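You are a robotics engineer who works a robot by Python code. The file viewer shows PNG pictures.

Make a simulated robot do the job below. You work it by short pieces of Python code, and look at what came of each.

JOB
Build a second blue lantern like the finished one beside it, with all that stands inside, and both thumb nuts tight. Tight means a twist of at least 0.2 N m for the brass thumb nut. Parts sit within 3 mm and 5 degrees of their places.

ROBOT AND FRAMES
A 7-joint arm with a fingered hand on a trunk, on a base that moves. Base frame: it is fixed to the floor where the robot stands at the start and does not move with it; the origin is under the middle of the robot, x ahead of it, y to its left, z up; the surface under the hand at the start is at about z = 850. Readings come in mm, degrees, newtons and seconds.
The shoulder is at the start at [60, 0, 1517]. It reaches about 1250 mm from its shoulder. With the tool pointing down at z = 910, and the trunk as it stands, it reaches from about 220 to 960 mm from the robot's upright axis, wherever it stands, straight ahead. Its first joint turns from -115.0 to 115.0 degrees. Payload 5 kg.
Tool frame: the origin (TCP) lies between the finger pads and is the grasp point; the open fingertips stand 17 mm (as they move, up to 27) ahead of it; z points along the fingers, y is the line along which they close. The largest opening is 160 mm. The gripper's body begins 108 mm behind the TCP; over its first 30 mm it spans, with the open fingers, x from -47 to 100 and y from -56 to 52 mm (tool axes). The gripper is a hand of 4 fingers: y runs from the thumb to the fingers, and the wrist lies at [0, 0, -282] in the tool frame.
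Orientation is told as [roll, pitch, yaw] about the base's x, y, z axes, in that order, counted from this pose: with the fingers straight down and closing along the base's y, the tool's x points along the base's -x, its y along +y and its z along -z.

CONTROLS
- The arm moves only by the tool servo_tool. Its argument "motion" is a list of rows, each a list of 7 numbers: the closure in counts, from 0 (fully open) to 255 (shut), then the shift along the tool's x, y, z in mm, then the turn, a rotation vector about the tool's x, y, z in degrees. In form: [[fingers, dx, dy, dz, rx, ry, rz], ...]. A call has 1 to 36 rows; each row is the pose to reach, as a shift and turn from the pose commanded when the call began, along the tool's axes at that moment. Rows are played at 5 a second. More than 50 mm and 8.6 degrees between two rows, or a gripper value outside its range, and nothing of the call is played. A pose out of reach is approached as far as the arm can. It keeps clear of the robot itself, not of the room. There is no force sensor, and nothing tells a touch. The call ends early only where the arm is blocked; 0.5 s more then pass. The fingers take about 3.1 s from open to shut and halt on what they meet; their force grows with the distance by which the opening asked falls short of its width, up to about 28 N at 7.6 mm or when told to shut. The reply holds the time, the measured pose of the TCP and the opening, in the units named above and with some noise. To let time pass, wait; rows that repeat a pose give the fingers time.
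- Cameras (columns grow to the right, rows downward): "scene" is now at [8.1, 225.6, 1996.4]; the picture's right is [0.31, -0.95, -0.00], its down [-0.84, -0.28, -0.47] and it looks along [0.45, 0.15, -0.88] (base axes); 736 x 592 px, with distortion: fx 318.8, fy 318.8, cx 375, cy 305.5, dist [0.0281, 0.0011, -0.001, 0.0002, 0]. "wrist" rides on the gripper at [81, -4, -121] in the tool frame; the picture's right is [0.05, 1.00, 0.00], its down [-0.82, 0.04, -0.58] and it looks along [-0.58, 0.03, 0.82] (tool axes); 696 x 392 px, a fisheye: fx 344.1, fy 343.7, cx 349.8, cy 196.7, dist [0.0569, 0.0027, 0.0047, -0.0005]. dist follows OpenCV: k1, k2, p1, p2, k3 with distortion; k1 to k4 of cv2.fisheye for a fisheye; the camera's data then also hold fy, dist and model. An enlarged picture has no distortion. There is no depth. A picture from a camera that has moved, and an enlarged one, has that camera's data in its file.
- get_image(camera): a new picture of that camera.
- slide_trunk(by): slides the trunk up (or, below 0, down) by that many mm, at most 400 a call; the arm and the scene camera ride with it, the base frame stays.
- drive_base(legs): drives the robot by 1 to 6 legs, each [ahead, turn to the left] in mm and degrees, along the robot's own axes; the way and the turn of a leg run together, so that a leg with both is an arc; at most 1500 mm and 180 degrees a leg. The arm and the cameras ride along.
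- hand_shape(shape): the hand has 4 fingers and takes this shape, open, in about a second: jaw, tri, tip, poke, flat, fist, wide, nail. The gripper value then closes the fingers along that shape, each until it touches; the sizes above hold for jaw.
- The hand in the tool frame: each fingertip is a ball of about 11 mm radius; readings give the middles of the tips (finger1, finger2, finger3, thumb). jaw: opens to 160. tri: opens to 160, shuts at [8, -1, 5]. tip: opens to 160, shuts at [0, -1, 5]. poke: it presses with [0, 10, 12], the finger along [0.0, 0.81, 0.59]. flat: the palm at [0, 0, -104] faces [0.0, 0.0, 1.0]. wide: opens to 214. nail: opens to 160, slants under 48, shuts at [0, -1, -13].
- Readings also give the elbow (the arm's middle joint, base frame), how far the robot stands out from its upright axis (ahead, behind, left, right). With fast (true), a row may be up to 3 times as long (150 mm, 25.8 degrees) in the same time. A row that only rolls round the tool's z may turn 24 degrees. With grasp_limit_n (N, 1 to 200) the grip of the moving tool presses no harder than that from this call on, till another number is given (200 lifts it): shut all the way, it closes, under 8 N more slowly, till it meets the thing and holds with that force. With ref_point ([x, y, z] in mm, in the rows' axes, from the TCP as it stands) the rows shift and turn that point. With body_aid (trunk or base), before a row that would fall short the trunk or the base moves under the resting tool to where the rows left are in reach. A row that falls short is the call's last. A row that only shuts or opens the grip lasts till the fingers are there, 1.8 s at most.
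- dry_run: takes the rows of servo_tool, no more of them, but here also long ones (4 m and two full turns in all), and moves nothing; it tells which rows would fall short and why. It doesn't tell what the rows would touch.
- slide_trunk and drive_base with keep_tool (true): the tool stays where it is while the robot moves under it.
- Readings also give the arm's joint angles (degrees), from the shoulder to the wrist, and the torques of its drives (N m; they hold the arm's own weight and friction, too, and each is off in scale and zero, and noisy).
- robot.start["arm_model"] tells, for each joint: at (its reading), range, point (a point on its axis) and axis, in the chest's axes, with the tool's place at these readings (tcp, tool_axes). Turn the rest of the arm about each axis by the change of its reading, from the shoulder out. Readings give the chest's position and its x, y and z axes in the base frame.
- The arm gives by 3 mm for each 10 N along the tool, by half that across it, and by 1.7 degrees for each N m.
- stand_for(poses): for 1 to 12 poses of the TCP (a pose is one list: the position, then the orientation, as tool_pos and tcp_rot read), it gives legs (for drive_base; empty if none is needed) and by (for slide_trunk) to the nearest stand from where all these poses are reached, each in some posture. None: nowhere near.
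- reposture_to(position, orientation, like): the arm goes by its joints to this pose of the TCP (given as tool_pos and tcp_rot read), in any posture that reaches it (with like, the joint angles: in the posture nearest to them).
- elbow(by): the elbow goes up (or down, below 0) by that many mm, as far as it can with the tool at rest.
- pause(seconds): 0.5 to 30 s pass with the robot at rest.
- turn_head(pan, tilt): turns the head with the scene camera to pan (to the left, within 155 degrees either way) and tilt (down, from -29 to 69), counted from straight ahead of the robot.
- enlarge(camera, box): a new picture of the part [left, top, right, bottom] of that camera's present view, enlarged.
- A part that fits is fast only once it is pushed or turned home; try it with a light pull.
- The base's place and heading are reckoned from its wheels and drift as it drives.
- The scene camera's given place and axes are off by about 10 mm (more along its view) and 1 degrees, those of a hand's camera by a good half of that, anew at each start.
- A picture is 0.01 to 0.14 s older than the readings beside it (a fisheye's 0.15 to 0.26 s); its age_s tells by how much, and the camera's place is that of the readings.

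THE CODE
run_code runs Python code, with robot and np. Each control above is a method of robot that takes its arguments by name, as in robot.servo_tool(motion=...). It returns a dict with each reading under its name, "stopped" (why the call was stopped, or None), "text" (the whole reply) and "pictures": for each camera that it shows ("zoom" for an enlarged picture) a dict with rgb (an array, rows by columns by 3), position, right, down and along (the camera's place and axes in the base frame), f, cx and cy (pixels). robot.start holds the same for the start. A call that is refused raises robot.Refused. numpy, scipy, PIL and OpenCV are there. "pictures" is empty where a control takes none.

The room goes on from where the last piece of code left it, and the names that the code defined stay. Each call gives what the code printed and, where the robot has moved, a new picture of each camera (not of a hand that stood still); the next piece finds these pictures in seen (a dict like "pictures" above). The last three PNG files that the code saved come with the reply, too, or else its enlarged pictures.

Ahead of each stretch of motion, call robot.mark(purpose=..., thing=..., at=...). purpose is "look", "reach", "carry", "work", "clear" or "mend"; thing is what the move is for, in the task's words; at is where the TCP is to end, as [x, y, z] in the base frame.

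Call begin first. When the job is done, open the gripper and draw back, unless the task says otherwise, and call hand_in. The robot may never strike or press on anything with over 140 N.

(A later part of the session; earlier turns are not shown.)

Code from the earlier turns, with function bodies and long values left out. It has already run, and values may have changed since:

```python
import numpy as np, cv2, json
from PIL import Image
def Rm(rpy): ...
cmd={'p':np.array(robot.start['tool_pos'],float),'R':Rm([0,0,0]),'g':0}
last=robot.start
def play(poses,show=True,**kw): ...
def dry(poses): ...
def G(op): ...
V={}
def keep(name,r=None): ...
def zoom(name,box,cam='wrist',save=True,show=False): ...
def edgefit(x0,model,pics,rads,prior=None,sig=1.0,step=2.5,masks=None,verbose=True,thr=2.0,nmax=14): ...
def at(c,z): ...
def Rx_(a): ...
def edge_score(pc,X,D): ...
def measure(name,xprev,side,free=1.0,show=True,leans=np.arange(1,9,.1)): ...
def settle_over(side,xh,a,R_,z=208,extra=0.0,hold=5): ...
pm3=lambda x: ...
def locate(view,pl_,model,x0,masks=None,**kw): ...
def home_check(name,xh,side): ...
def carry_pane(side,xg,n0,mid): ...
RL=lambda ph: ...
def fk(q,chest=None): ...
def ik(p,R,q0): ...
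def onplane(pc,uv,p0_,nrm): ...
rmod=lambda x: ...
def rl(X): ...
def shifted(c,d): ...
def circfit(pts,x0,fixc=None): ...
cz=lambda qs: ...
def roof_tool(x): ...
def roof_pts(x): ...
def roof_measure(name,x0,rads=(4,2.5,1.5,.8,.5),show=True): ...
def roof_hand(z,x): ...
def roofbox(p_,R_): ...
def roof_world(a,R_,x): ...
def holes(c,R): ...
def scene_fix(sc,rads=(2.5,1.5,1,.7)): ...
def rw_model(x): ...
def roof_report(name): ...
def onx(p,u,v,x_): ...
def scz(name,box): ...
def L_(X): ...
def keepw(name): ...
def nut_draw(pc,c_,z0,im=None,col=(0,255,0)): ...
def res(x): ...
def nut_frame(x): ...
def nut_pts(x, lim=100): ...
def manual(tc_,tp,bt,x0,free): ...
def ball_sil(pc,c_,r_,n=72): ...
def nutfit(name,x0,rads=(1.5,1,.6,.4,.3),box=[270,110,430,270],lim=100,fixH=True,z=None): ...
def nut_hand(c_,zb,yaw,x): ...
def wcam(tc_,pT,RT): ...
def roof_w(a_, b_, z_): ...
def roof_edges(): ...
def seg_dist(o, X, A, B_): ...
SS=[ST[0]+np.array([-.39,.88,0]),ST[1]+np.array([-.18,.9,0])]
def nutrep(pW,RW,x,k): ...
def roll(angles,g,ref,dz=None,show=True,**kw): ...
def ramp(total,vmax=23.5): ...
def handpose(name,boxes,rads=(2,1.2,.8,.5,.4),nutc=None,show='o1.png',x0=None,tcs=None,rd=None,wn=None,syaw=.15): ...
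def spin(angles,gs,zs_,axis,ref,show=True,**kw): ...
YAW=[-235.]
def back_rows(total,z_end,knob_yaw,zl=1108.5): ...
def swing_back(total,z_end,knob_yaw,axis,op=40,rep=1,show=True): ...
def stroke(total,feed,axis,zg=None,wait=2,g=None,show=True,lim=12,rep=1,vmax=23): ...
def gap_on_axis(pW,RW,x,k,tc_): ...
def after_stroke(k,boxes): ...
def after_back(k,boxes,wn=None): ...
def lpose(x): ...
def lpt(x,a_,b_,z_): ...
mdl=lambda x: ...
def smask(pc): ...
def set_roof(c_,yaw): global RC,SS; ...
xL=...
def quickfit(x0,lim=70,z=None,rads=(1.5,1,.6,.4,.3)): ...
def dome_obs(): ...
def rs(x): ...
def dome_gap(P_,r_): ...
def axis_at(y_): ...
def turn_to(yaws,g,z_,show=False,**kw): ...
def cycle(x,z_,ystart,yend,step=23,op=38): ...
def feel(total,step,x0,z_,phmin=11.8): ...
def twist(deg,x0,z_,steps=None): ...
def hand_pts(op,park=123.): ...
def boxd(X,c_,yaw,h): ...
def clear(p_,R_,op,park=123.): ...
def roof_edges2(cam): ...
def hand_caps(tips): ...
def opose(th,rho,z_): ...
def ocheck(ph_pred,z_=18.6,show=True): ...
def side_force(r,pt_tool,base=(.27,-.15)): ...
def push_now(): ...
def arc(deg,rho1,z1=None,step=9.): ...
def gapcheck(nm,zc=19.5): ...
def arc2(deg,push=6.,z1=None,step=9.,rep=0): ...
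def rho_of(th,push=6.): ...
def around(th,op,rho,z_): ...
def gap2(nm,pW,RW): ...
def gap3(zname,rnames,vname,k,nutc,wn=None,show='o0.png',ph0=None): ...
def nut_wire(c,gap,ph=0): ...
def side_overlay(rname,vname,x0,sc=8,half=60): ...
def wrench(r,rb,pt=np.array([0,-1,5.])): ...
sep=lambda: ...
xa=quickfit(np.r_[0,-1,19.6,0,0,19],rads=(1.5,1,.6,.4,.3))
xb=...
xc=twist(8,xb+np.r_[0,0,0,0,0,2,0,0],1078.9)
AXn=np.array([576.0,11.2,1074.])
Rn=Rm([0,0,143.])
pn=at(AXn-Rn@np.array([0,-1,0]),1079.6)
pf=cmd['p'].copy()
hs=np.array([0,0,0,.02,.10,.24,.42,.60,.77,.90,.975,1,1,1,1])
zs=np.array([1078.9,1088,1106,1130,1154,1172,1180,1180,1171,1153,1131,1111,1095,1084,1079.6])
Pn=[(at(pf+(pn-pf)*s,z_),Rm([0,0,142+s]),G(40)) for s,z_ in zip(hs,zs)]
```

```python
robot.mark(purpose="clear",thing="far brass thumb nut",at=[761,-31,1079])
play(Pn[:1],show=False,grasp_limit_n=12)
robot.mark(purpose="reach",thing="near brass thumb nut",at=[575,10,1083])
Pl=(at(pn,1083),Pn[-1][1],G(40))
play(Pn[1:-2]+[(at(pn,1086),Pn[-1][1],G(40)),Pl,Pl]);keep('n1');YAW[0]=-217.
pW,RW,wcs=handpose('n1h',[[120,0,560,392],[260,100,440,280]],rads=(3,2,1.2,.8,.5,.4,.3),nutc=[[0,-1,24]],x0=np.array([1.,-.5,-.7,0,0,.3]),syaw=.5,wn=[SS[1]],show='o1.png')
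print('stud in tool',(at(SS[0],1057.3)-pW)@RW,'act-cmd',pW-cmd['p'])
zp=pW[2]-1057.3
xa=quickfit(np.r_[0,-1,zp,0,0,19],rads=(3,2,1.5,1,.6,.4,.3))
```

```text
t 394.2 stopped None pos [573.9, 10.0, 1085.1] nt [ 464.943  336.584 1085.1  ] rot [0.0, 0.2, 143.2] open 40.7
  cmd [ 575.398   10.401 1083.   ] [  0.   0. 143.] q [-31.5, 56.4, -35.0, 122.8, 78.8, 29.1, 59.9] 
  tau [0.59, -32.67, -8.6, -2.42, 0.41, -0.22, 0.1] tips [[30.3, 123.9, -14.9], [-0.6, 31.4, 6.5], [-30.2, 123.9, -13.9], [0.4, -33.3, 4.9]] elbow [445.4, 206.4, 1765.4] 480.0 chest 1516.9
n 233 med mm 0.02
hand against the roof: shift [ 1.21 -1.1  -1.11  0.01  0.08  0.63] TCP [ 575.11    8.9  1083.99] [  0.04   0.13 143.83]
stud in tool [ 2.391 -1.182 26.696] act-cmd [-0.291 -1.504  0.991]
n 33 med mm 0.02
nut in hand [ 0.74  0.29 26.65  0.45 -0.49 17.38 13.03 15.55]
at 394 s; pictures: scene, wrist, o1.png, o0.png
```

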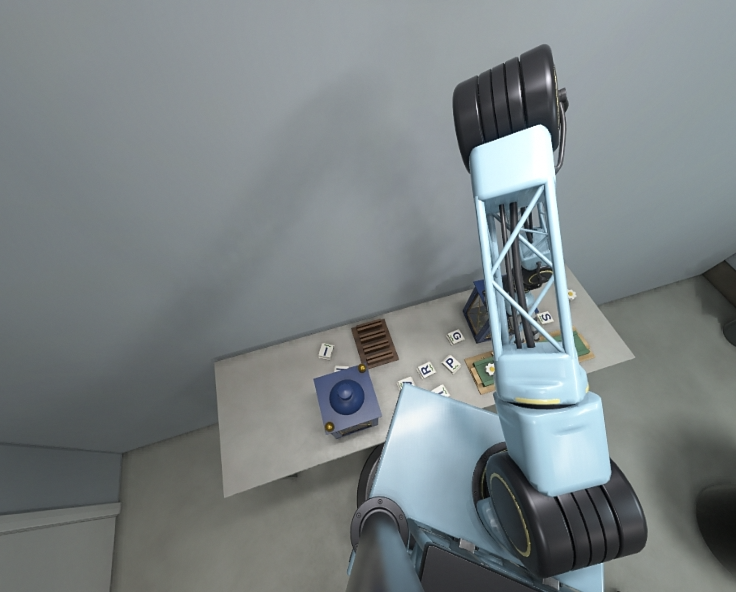

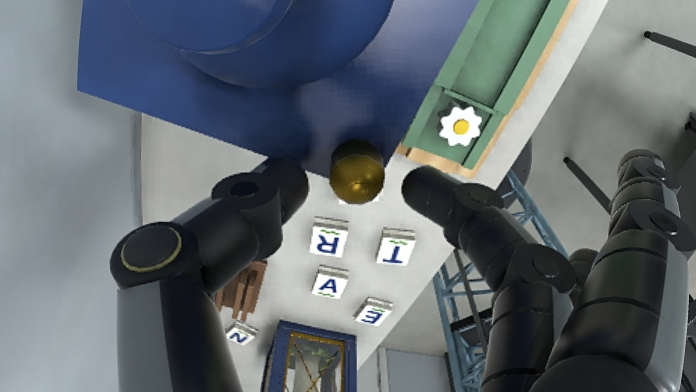

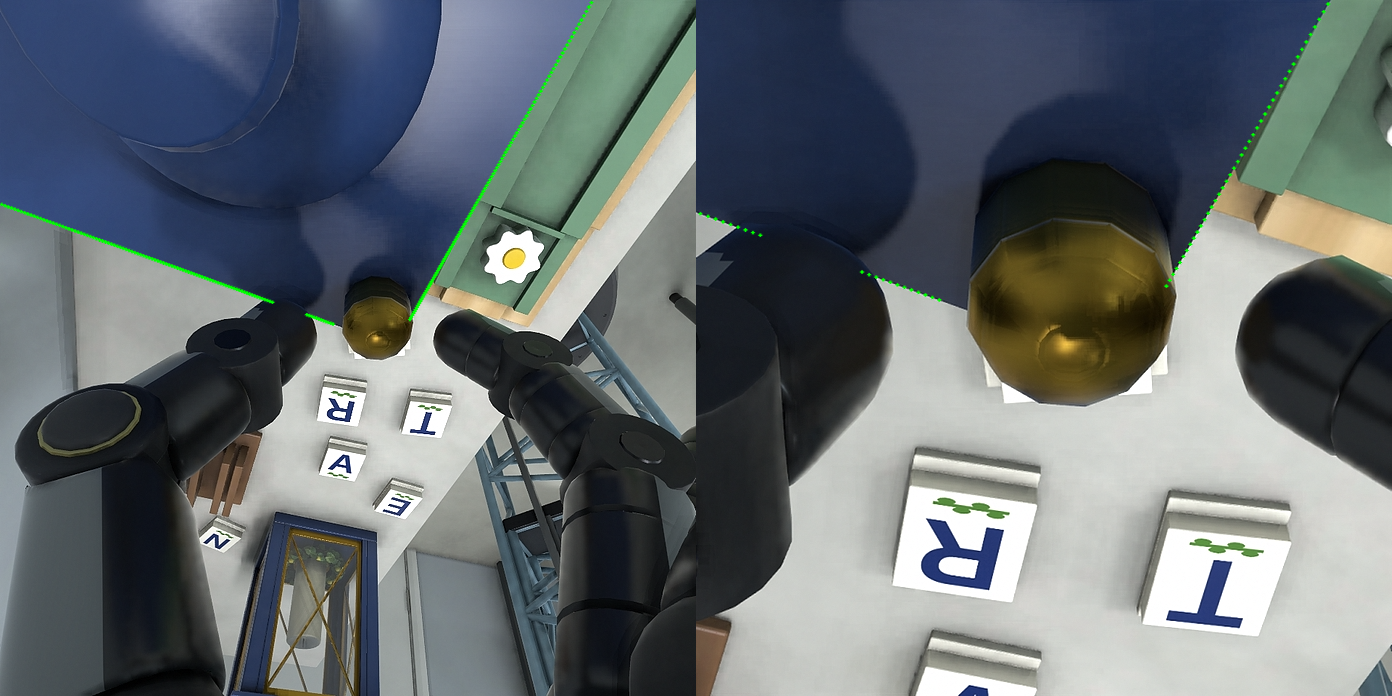

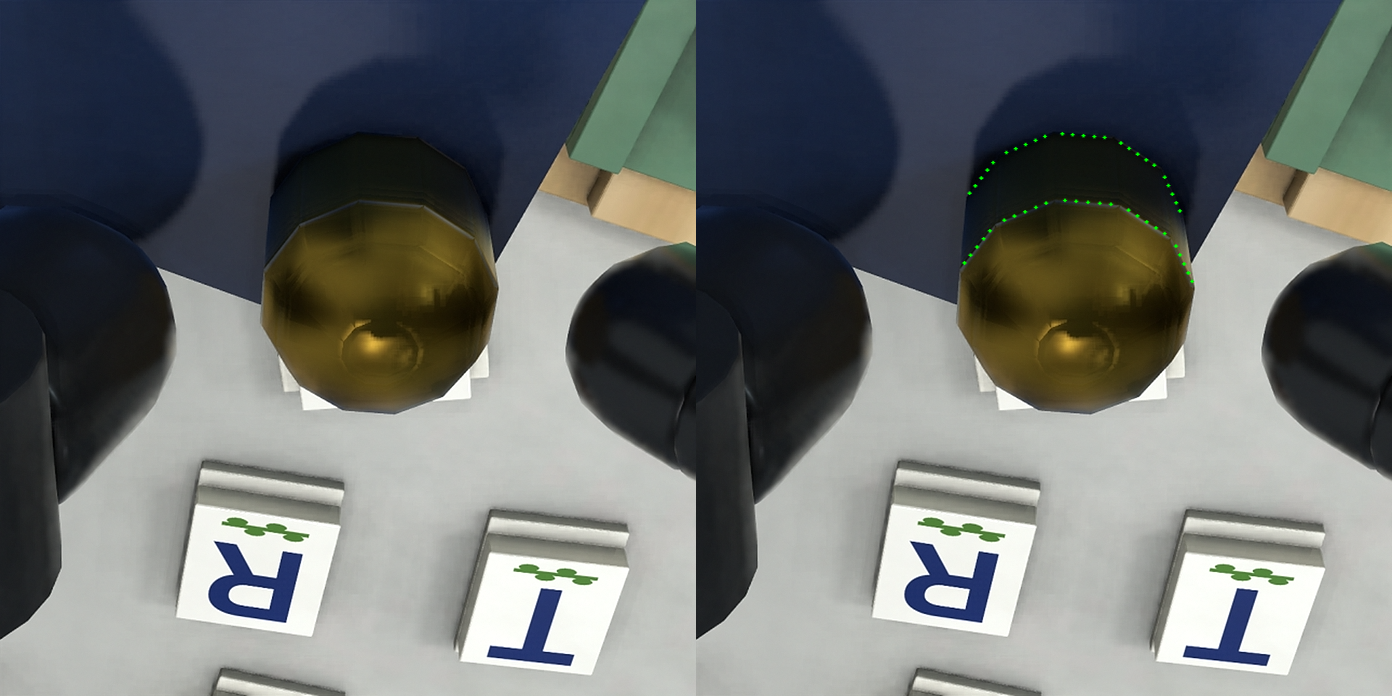

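```python
AXn2=at(cmd['p']+cmd['R']@np.array([.6,.3,0]),1074);AXT=[(-180.,AXn2.copy()),(-220.,AXn2.copy())];print(AXn2)
turn_to([-216.5,-216,-216],[G(36),G(33),G(33)],[1080,1078.2,1078.2],show=True);keep('n2')
pW,RW,wcs=handpose('n2h',[[120,0,560,392],[260,100,440,280]],rads=(2,1.2,.8,.5,.4,.3),nutc=[[0,-1,21]],x0=np.array([1.2,-1.,-1,0,0,.6]),syaw=.5,wn=[SS[1]],show=None)
zp=pW[2]-1057.3;print('plate',zp)
xa=quickfit(np.r_[0,-1,zp,0,0,18.4],rads=(2,1.5,1,.6,.4,.3))
if abs(xa[0])<1.2 and abs(xa[1]+1)<1.2 and 20.3<zp<23:
    robot.mark(purpose="work",thing="near brass thumb nut",at=[576,10,1078])
    turn_to([-216],[G(19)],1078.2,show=True,grasp_limit_n=12)
    if sep()>39: turn_to([-216,-216],[G(10)]*2,1078.2,show=True,grasp_limit_n=200)
    xa=quickfit(xa,rads=(1.5,1,.6,.4,.3))
```

```text
[ 575.697    9.801 1074.   ]
t 395.3 stopped None pos [575.2, 8.4, 1079.1] nt [ 465.022  338.644 1079.1  ] rot [0.0, 0.1, 144.0] open 33.5
  cmd [ 575.109    8.992 1078.2  ] [  0.   0. 144.] q [-30.9, 56.8, -34.4, 122.6, 79.4, 28.7, 58.4] 
  tau [-0.23, -31.74, -8.27, -2.87, 0.32, -0.11, 0.02] tips [[30.4, 124.4, -13.8], [0.2, 26.2, 5.8], [-30.1, 125.0, -14.2], [0.2, -29.3, 4.3]] elbow [448.2, 202.7, 1759.8] 480.0 chest 1516.9
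n 225 med mm 0.01
hand against the roof: shift [-0.09 -1.95 -0.61  0.01  0.03  0.6 ] TCP [ 575.11    6.45 1078.49] [  0.01   0.07 144.6 ]
plate 21.188831109100647
n 33 med mm 0.02
nut in hand [-0.23 -1.77 20.71  0.47 -0.42 18.48 13.03 15.55]
t 396.6 stopped None pos [575.4, 8.7, 1078.7] nt [ 465.362  338.525 1078.7  ] rot [0.0, 0.1, 144.0] open 23.8
  cmd [ 575.109    8.992 1078.2  ] [  0.   0. 144.] q [-30.9, 56.8, -34.4, 122.6, 79.5, 28.7, 58.4] 
  tau [-0.4, -32.55, -9.33, -1.97, 0.07, -0.27, 0.05] tips [[30.1, 112.3, -4.9], [0.2, 18.3, 6.2], [-30.1, 114.5, -6.0], [0.4, -23.0, 3.7]] elbow [448.2, 202.7, 1759.8] 480.0 chest 1516.9
t 397.8 stopped None pos [575.4, 8.4, 1079.0] nt [ 465.182  338.764 1079.   ] rot [0.0, 0.1, 143.9] open 23.1
  cmd [ 575.109    8.992 1078.2  ] [  0.   0. 144.] q [-30.9, 56.9, -34.4, 122.6, 79.5, 28.7, 58.5] 
  tau [0.45, -32.81, -9.73, -2.1, 0.07, -0.32, 0.04] tips [[30.3, 104.0, 0.9], [-0.1, 18.2, 4.9], [-29.4, 96.4, 4.0], [0.4, -23.0, 3.7]] elbow [448.2, 203.1, 1760.1] 480.0 chest 1516.9
n 30 med mm 0.01
nut in hand [-0.35 -1.1  20.31 -0.04 -0.51 17.67 13.03 15.55]
at 398 s; pictures: scene, wrist, o0.png
```

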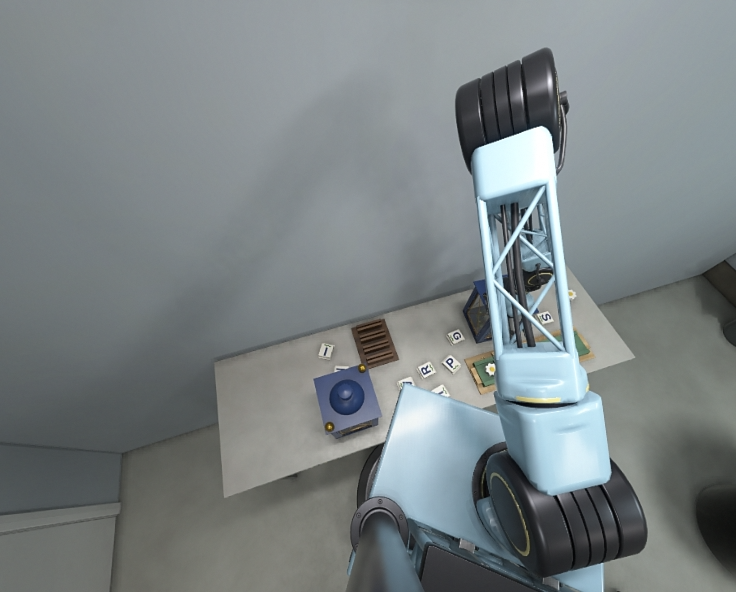

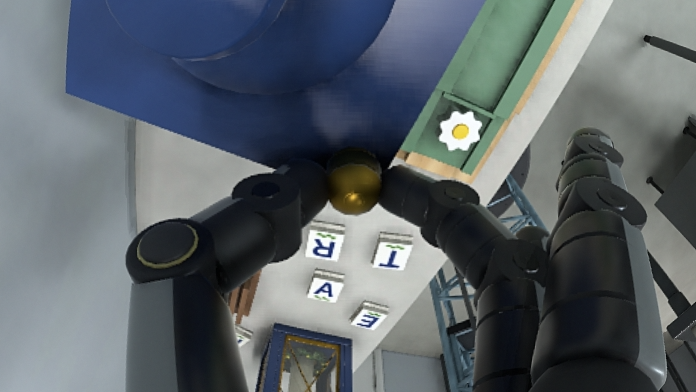

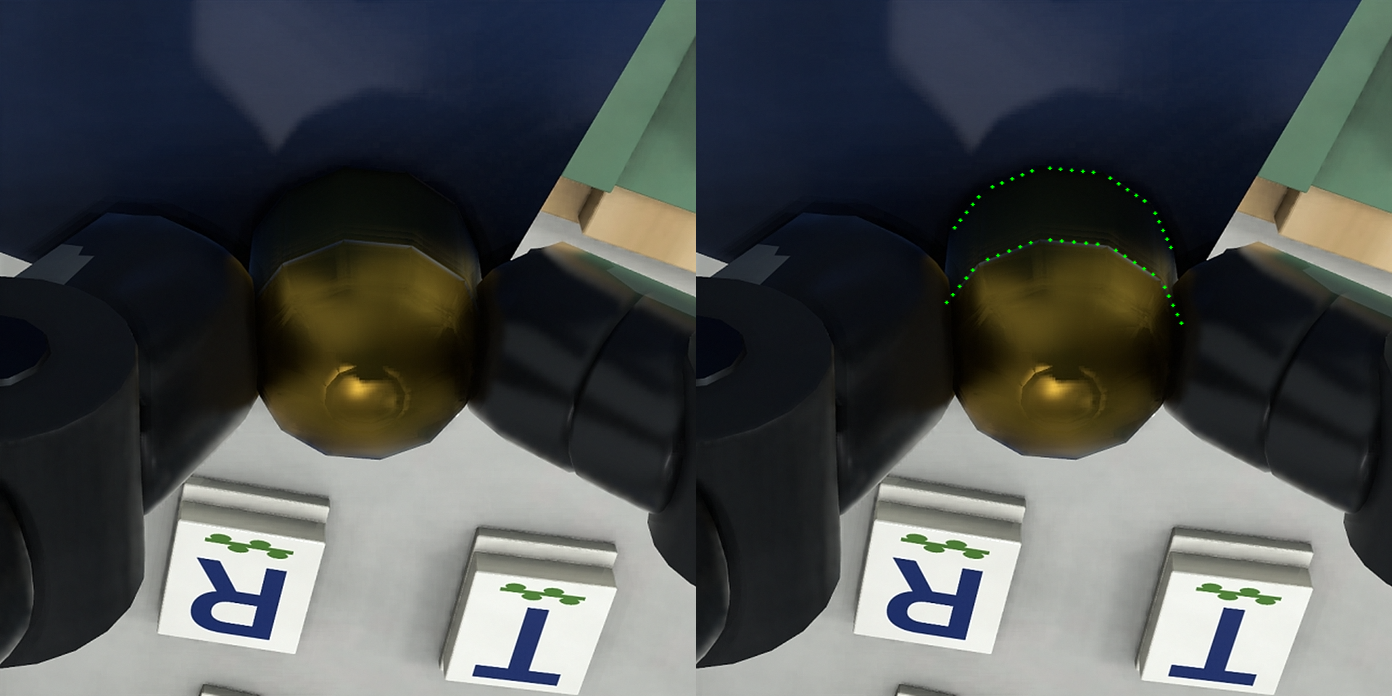

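```python
xb=twist(11,xa,1078.2);print('load',wrench(last,V['n2']['r']),last['opening'],sep())
```

```text
t 398.9 stopped None pos [575.2, 8.7, 1079.0] nt [ 465.202  338.404 1079.   ] rot [0.1, 0.1, 133.4] open 23.0
  cmd [ 574.965    9.119 1078.2  ] [  0.   0. 133.] q [-32.1, 57.4, -35.7, 122.6, 80.0, 29.8, 68.9] 
  tau [0.76, -33.32, -9.39, -2.54, 0.53, -0.36, 0.21] tips [[30.3, 104.0, 0.9], [-0.1, 18.2, 4.9], [-29.4, 96.4, 4.0], [0.4, -23.0, 3.7]] elbow [446.6, 213.8, 1754.6] 486.0 chest 1516.1
n 31 med mm 0.02
nut in hand [-0.23 -1.44 20.48  0.52 -0.24 13.55 13.03 15.55]
hand yaw 133.4 nut turned by 6.9 J7 0.21
load (array([ 0.1 , -0.89,  2.91, -0.21]), array([ 0.32, -0.47,  0.19,  0.36,  0.07, -0.  , -0.02])) 23.0 41.2
at 399 s; pictures: scene, wrist, o0.png
```

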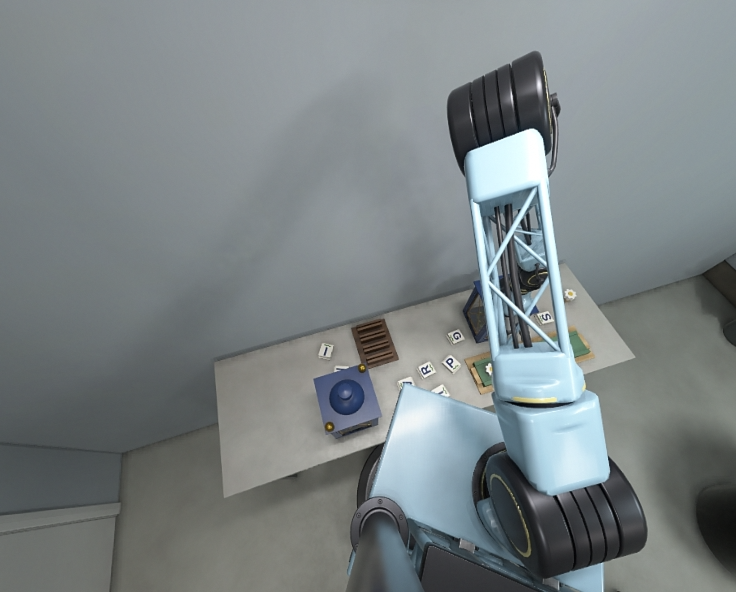

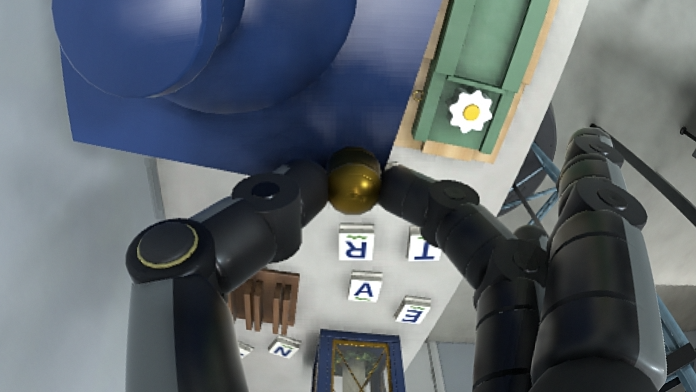

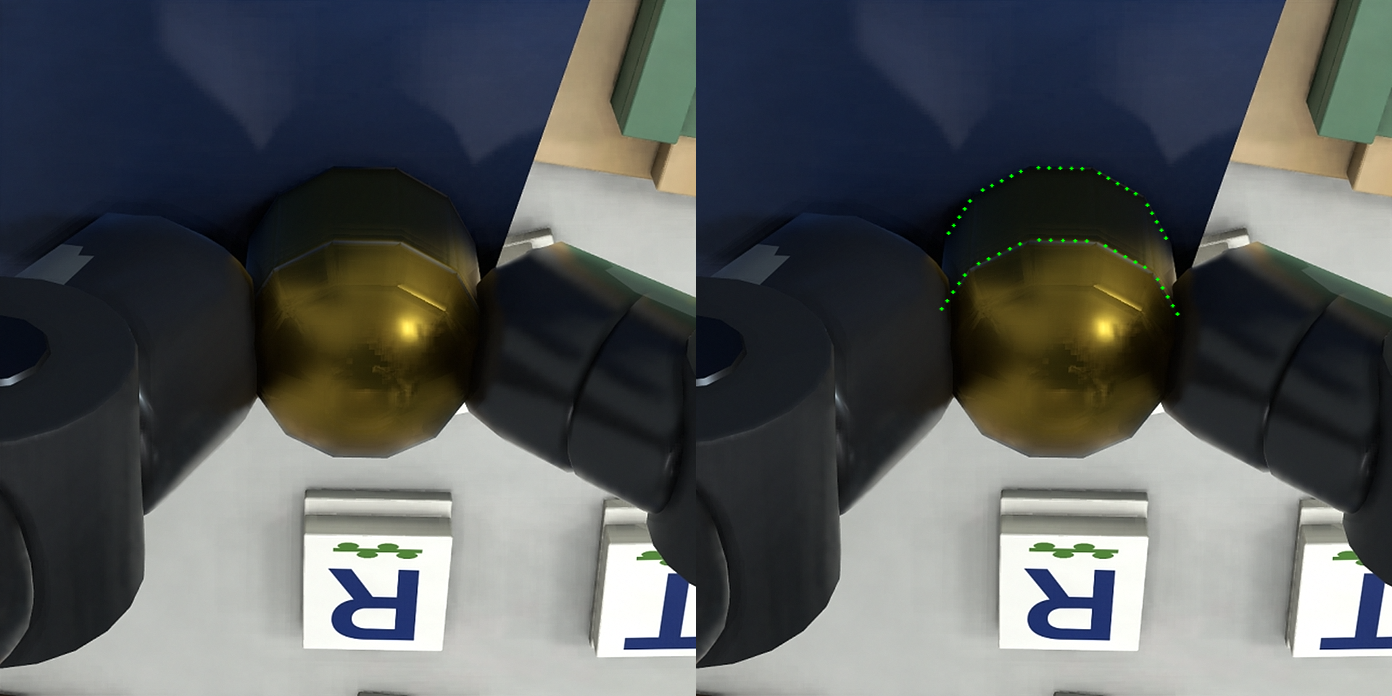

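```python
print([(y,{k:v for k,v in clear(cmd['p']+[0,-2,0],Rm([0,0,y]),20,95).items() if k in('knob','dome')}) for y in(121,110,100)])
xc=twist(12,xb+np.r_[0,0,0,0,0,3,0,0],1078.2);print('load',wrench(last,V['n2']['r']),last['opening'],sep(),'nut turned',12+xc[5]-xb[5])
```

```text
[(121, {'knob': 26.2, 'dome': 18.4}), (110, {'knob': 15.8, 'dome': 15.4}), (100, {'knob': 7.6, 'dome': 13.4})]
t 400.0 stopped None pos [575.2, 9.9, 1078.9] nt [ 465.923  337.445 1078.9  ] rot [0.2, 0.1, 121.7] open 23.0
  cmd [ 574.84     9.286 1078.2  ] [  0.   0. 121.] q [-32.8, 57.8, -36.5, 122.5, 80.4, 30.6, 80.6] 
  tau [1.55, -32.42, -11.75, -1.56, 0.24, -0.54, 0.34] tips [[30.3, 104.0, 0.9], [-0.1, 18.2, 4.9], [-29.4, 96.4, 4.0], [0.4, -23.0, 3.7]] elbow [445.0, 215.3, 1752.4] 485.0 chest 1516.1
n 39 med mm 0.02
nut in hand [ 0.02 -1.51 20.16  0.66 -0.54 10.71 13.03 15.55]
hand yaw 121.7 nut turned by 6.2 J7 0.34
load (array([-1.82, -2.53,  6.47, -0.33]), array([ 0.16,  0.87, -0.71, -0.06,  0.02,  0.04, -0.01])) 23.0 41.2 nut turned 9.164495232815879
at 400 s; pictures: scene, wrist, o0.png
```

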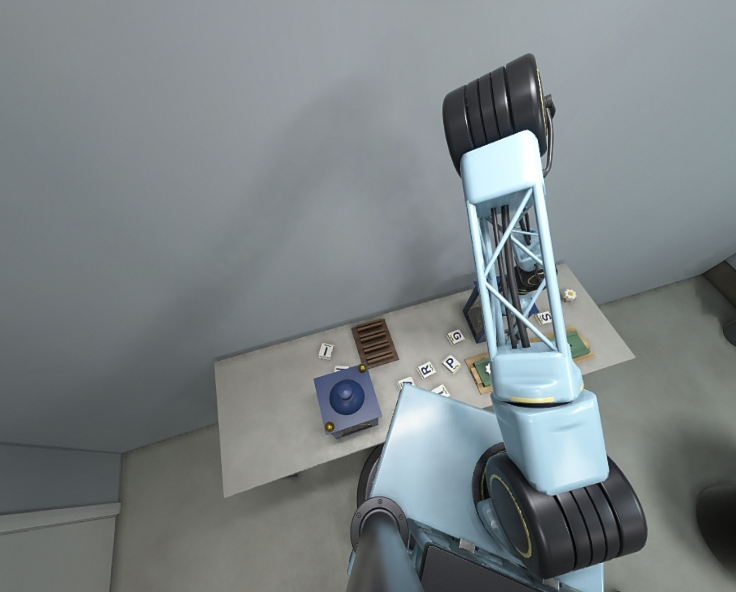

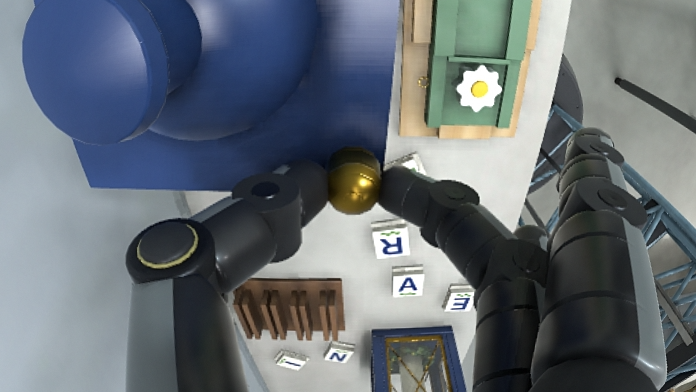

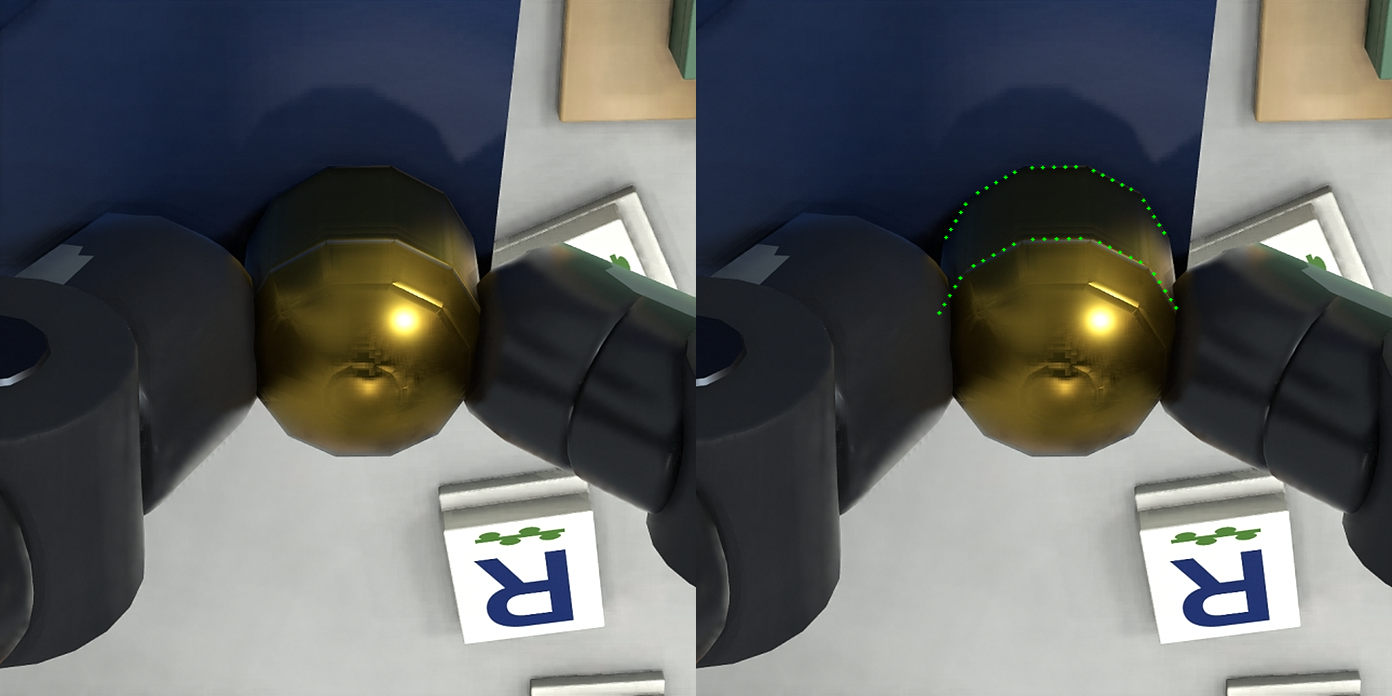

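```python
xd=twist(11,xc+np.r_[0,0,0,0,0,1,0,0],1078.2);print('load',wrench(last,V['n2']['r']),last['opening'],sep(),'nut turned',11+xd[5]-xc[5])
```

```text
t 401.1 stopped None pos [575.2, 10.4, 1079.0] nt [ 466.223  337.045 1079.   ] rot [0.3, 0.0, 110.9] open 23.1
  cmd [ 574.757    9.459 1078.2  ] [  0.   0. 110.] q [-33.6, 58.3, -37.6, 122.5, 80.8, 31.7, 91.4] 
  tau [2.05, -32.09, -12.49, -1.87, 0.23, -1.09, 0.46] tips [[30.3, 104.0, 0.9], [-0.1, 18.2, 4.9], [-29.4, 96.4, 4.0], [0.4, -23.0, 3.7]] elbow [443.8, 221.7, 1747.3] 488.0 chest 1515.2
n 36 med mm 0.02
nut in hand [ 0.2  -1.46 20.13  0.44 -0.59  6.86 13.03 15.55]
hand yaw 110.9 nut turned by 6.2 J7 0.46
load (array([-1.16, -4.23,  5.83, -0.42]), array([-0.31,  0.72, -0.4 , -0.35, -0.05,  0.01,  0.01])) 23.1 41.2 nut turned 7.1519801794037114
at 401 s; pictures: scene, wrist, o0.png
```

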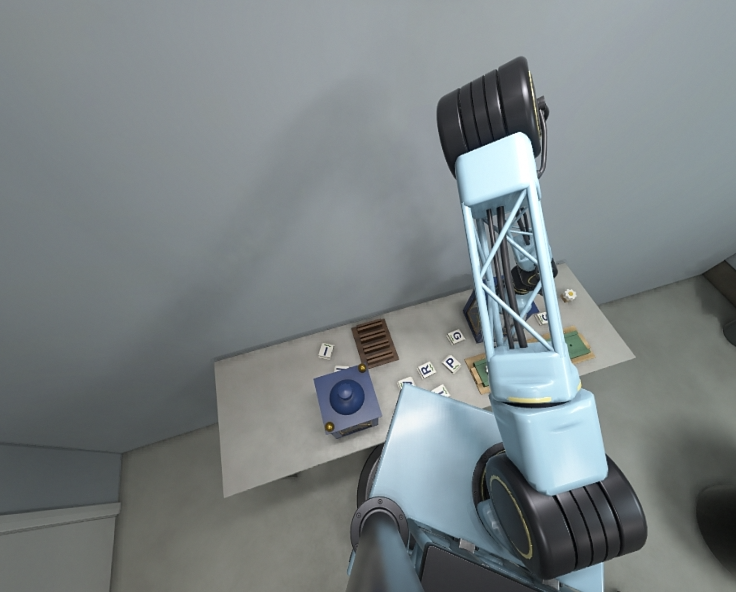

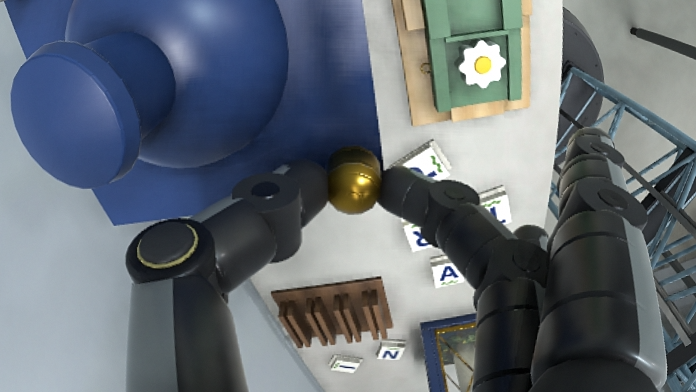

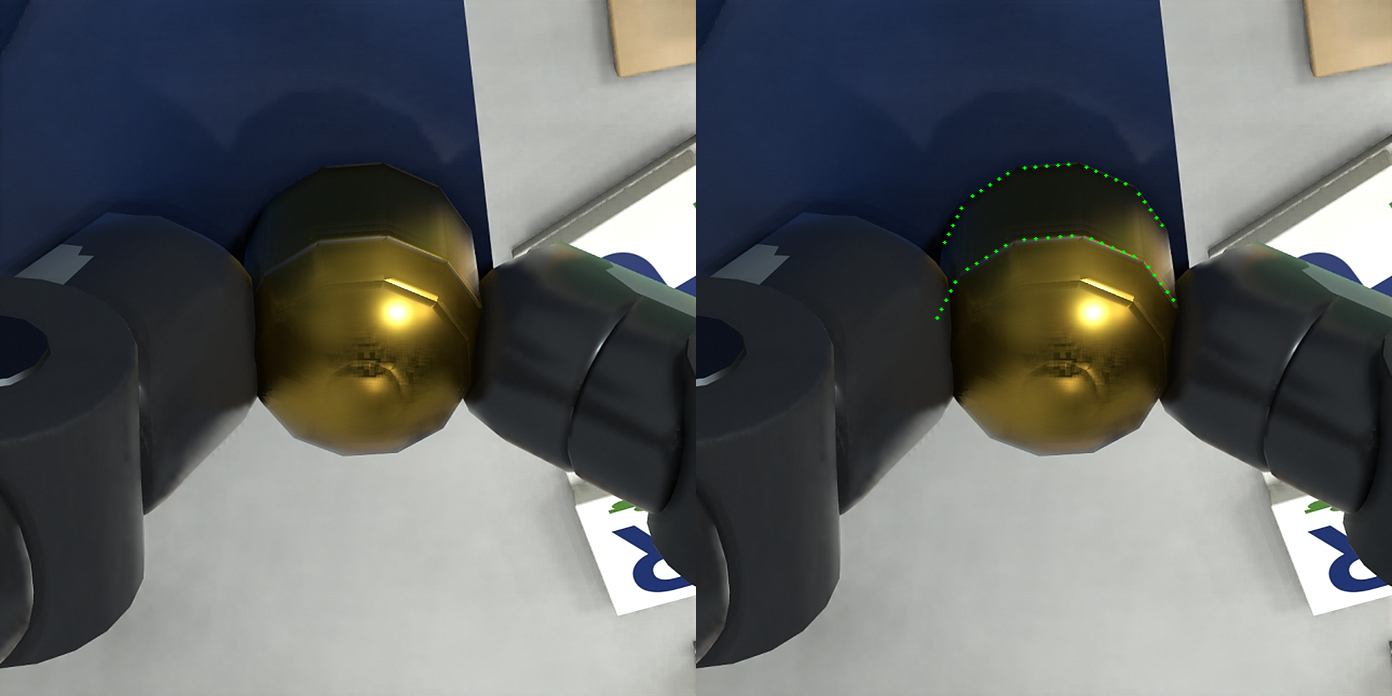

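```python
p0=cmd['p'].copy();Rr=cmd['R'].copy();pe=np.array([530,-230,1210.])
offs=[(0,0,0),(0,0,8),(-1,-2,24),(-4,-9,46),(-10,-26,70),(-17,-55,92),(-25,-93,109),(-32,-135,121),(-38,-175,128),(-42,-208,131),(-44,-230,132),(-45,-239,132)]
ops=[35,35,35,38,46,56,66,76,86,96,106,116]
Pe=[(p0+np.array(o),Rr,G(op)) for o,op in zip(offs,ops)]+[(p0+np.array(offs[-1]),Rr,G(160))]
for (p_,R_,g_),op in zip(Pe,ops+[160]):
    c=clear(p_+[0,-1.5,0],R_,op);print(p_.round(0),{k:c[k] for k in('roof','knob','dome','nutA','wall')})
dry(Pe)
```

```text
[ 575.    9. 1078.] {'roof': 3.9, 'knob': 14.9, 'dome': 10.7, 'nutA': 2.3, 'wall': 154.6}
[ 575.    9. 1086.] {'roof': 11.9, 'knob': 15.4, 'dome': 14.4, 'nutA': 2.3, 'wall': 154.6}
[ 574.    7. 1102.] {'roof': 27.9, 'knob': 21.2, 'dome': 24.1, 'nutA': 7.6, 'wall': 156.6}
[ 571.    0. 1124.] {'roof': 49.9, 'knob': 28.6, 'dome': 40.1, 'nutA': 26.1, 'wall': 162.4}
[ 565.  -17. 1148.] {'roof': 73.9, 'knob': 37.7, 'dome': 59.8, 'nutA': 50.1, 'wall': 175.3}
[ 558.  -46. 1170.] {'roof': 95.9, 'knob': 52.1, 'dome': 81.7, 'nutA': 77.6, 'wall': 195.7}
[ 550.  -84. 1187.] {'roof': 113.5, 'knob': 78.2, 'dome': 106.3, 'nutA': 109.0, 'wall': 222.3}
[ 543. -126. 1199.] {'roof': 129.7, 'knob': 109.9, 'dome': 133.0, 'nutA': 143.4, 'wall': 250.4}
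[ 537. -166. 1206.] {'roof': 143.5, 'knob': 141.6, 'dome': 159.1, 'nutA': 176.2, 'wall': 276.6}
[ 533. -199. 1209.] {'roof': 153.8, 'knob': 167.5, 'dome': 180.6, 'nutA': 203.1, 'wall': 297.0}
[ 531. -221. 1210.] {'roof': 161.3, 'knob': 184.0, 'dome': 194.4, 'nutA': 220.7, 'wall': 309.2}
[ 530. -230. 1210.] {'roof': 163.4, 'knob': 189.0, 'dome': 198.6, 'nutA': 227.2, 'wall': 312.8}
[ 530. -230. 1210.] {'roof': 155.4, 'knob': 176.6, 'dome': 188.3, 'nutA': 223.4, 'wall': 301.2}
every row is in reach
fingertips at the last pose, as now bent (base frame): [[442.0, -294.0, 1210.0], [513.0, -236.0, 1206.0], [429.0, -235.0, 1207.0], [552.0, -222.0, 1208.0]]
at 401 s; pictures: scene, wrist
```

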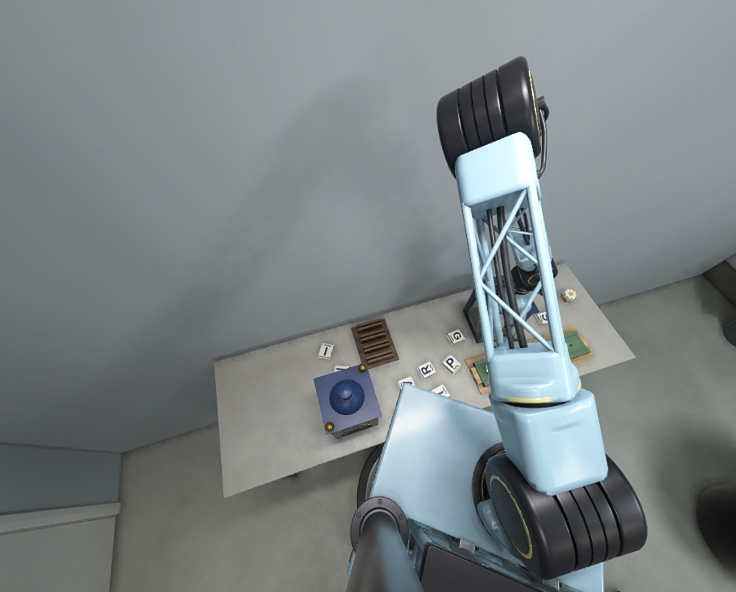

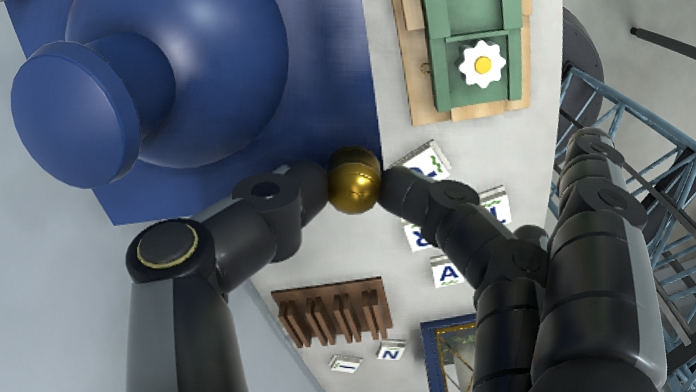

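```python
ops=[37,37,37,40,50,60,72,86,104,124,144,160]
Pe=[(p0+np.array(o),Rr,G(op)) for o,op in zip(offs,ops)]
robot.mark(purpose="clear",thing="near brass thumb nut",at=[530,-230,1210])
play(Pe);keep('z1')
ps=scz('zs1',[450,255,560,365]);pq=scz('zs2',[290,345,400,455])
Image.fromarray(np.hstack([ps['rgb'],pq['rgb']])).save('o0.png')
x1=edgefit(xL,mdl,[lambda x:ps],[5,3,2,1.2,.8],prior=lambda x:np.r_[(x[2]-xL[2])*10,(x[3:5]-xL[3:5])*10]);print(x1.round(2),xL.round(2))
```

```text
t 405.6 stopped None pos [528.6, -229.9, 1212.1] nt [ 284.677  501.23  1212.1  ] rot [0.2, 0.0, 110.2] open 134.3
  cmd [ 529.757 -229.541 1210.2  ] [  0.   0. 110.] q [-16.4, 48.5, -52.3, 124.5, 63.9, 41.1, 78.5] 
  tau [0.49, -27.4, -10.43, -6.04, 0.16, 0.0, 0.04] tips [[30.5, 123.3, -14.2], [0.4, 82.3, 7.2], [-30.4, 122.2, -12.9], [-0.1, -81.9, 3.6]] elbow [445.7, 77.1, 1829.5] 403.0 chest 1515.6
[(334, 0.2)]
[669.15 -11.1  848.78   0.57   0.43  33.27] [668.21 -10.63 848.81   0.64   0.41  33.6 ]
at 406 s; pictures: scene, wrist, o0.png
```

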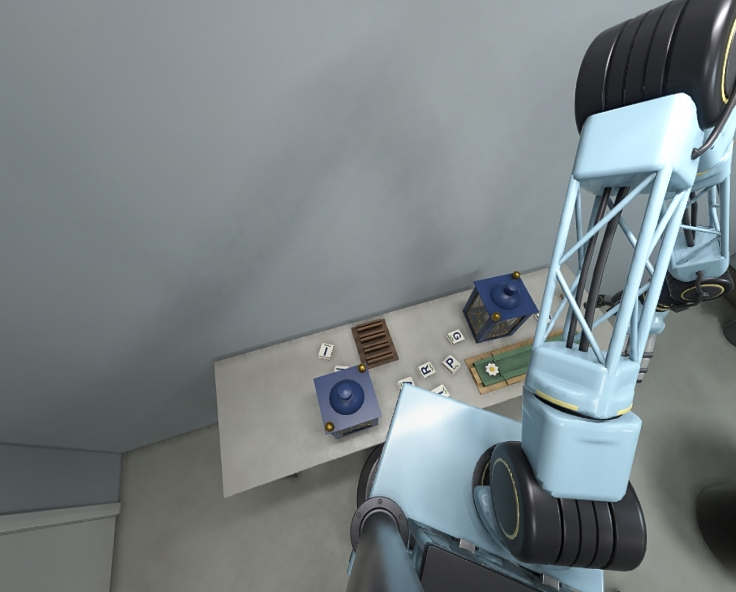

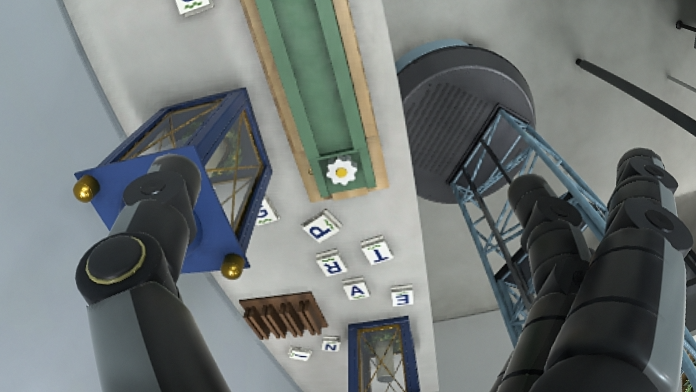

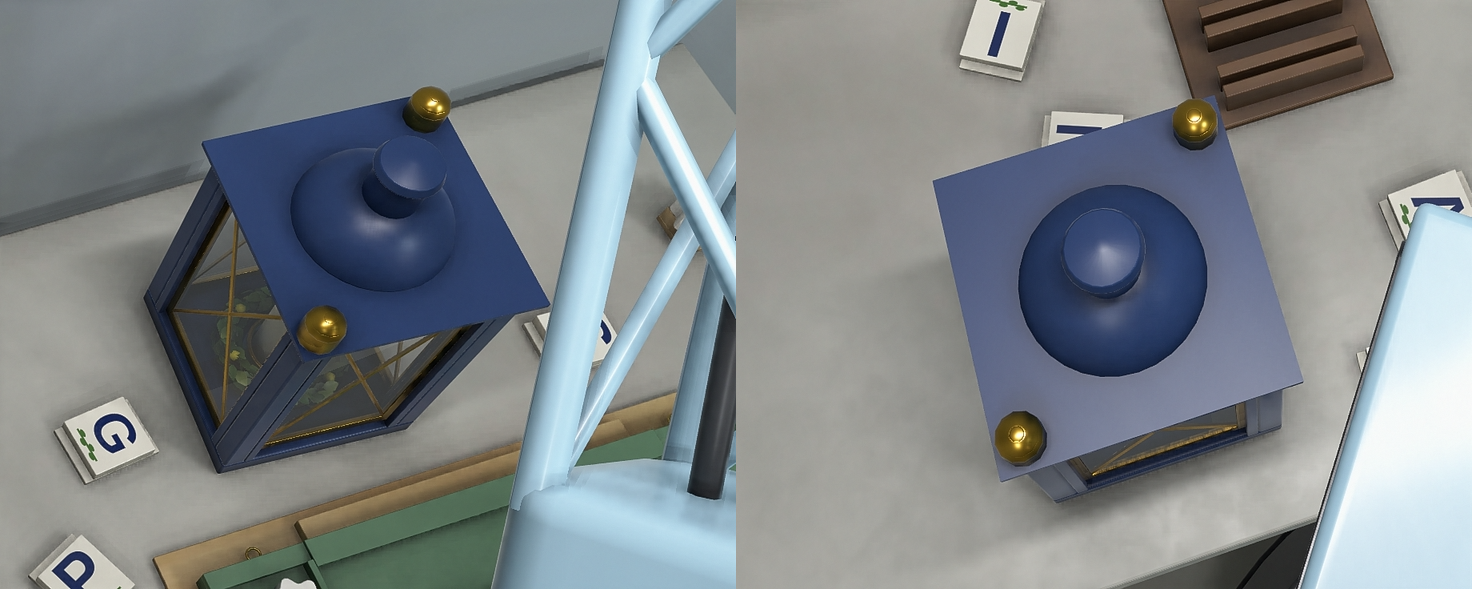

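```python
za=zoom('zf1',[80,70,290,280],save=False);zb=zoom('zf2',[320,290,440,392],save=False)
A=Image.fromarray(za['rgb']).rotate(180);Bm=Image.fromarray(zb['rgb']).rotate(180)
W=Image.new('RGB',(A.width+Bm.width,max(A.height,Bm.height)));W.paste(A,(0,0));W.paste(Bm,(A.width,0));W.save('o0.png')
now=robot.get_image(camera='scene')['pictures']['scene'];st=robot.start['pictures']['scene']
print(np.round(st['position'],1),np.round(now['position'],1),np.round(st['along'],3),np.round(now['along'],3))
cr=lambda p:Image.fromarray(p['rgb']).crop((200,240,650,510)).resize((1350,810),Image.BICUBIC)
W=Image.new('RGB',(1350,1620));W.paste(cr(st),(0,0));W.paste(cr(now),(0,810));W.save('o1.png')
```

```text
[   8.1  225.6 1996.4] [   8.1  225.8 1996.1] [ 0.448  0.147 -0.882] [ 0.448  0.147 -0.882]
at 406 s; pictures: o0.png, o1.png
```

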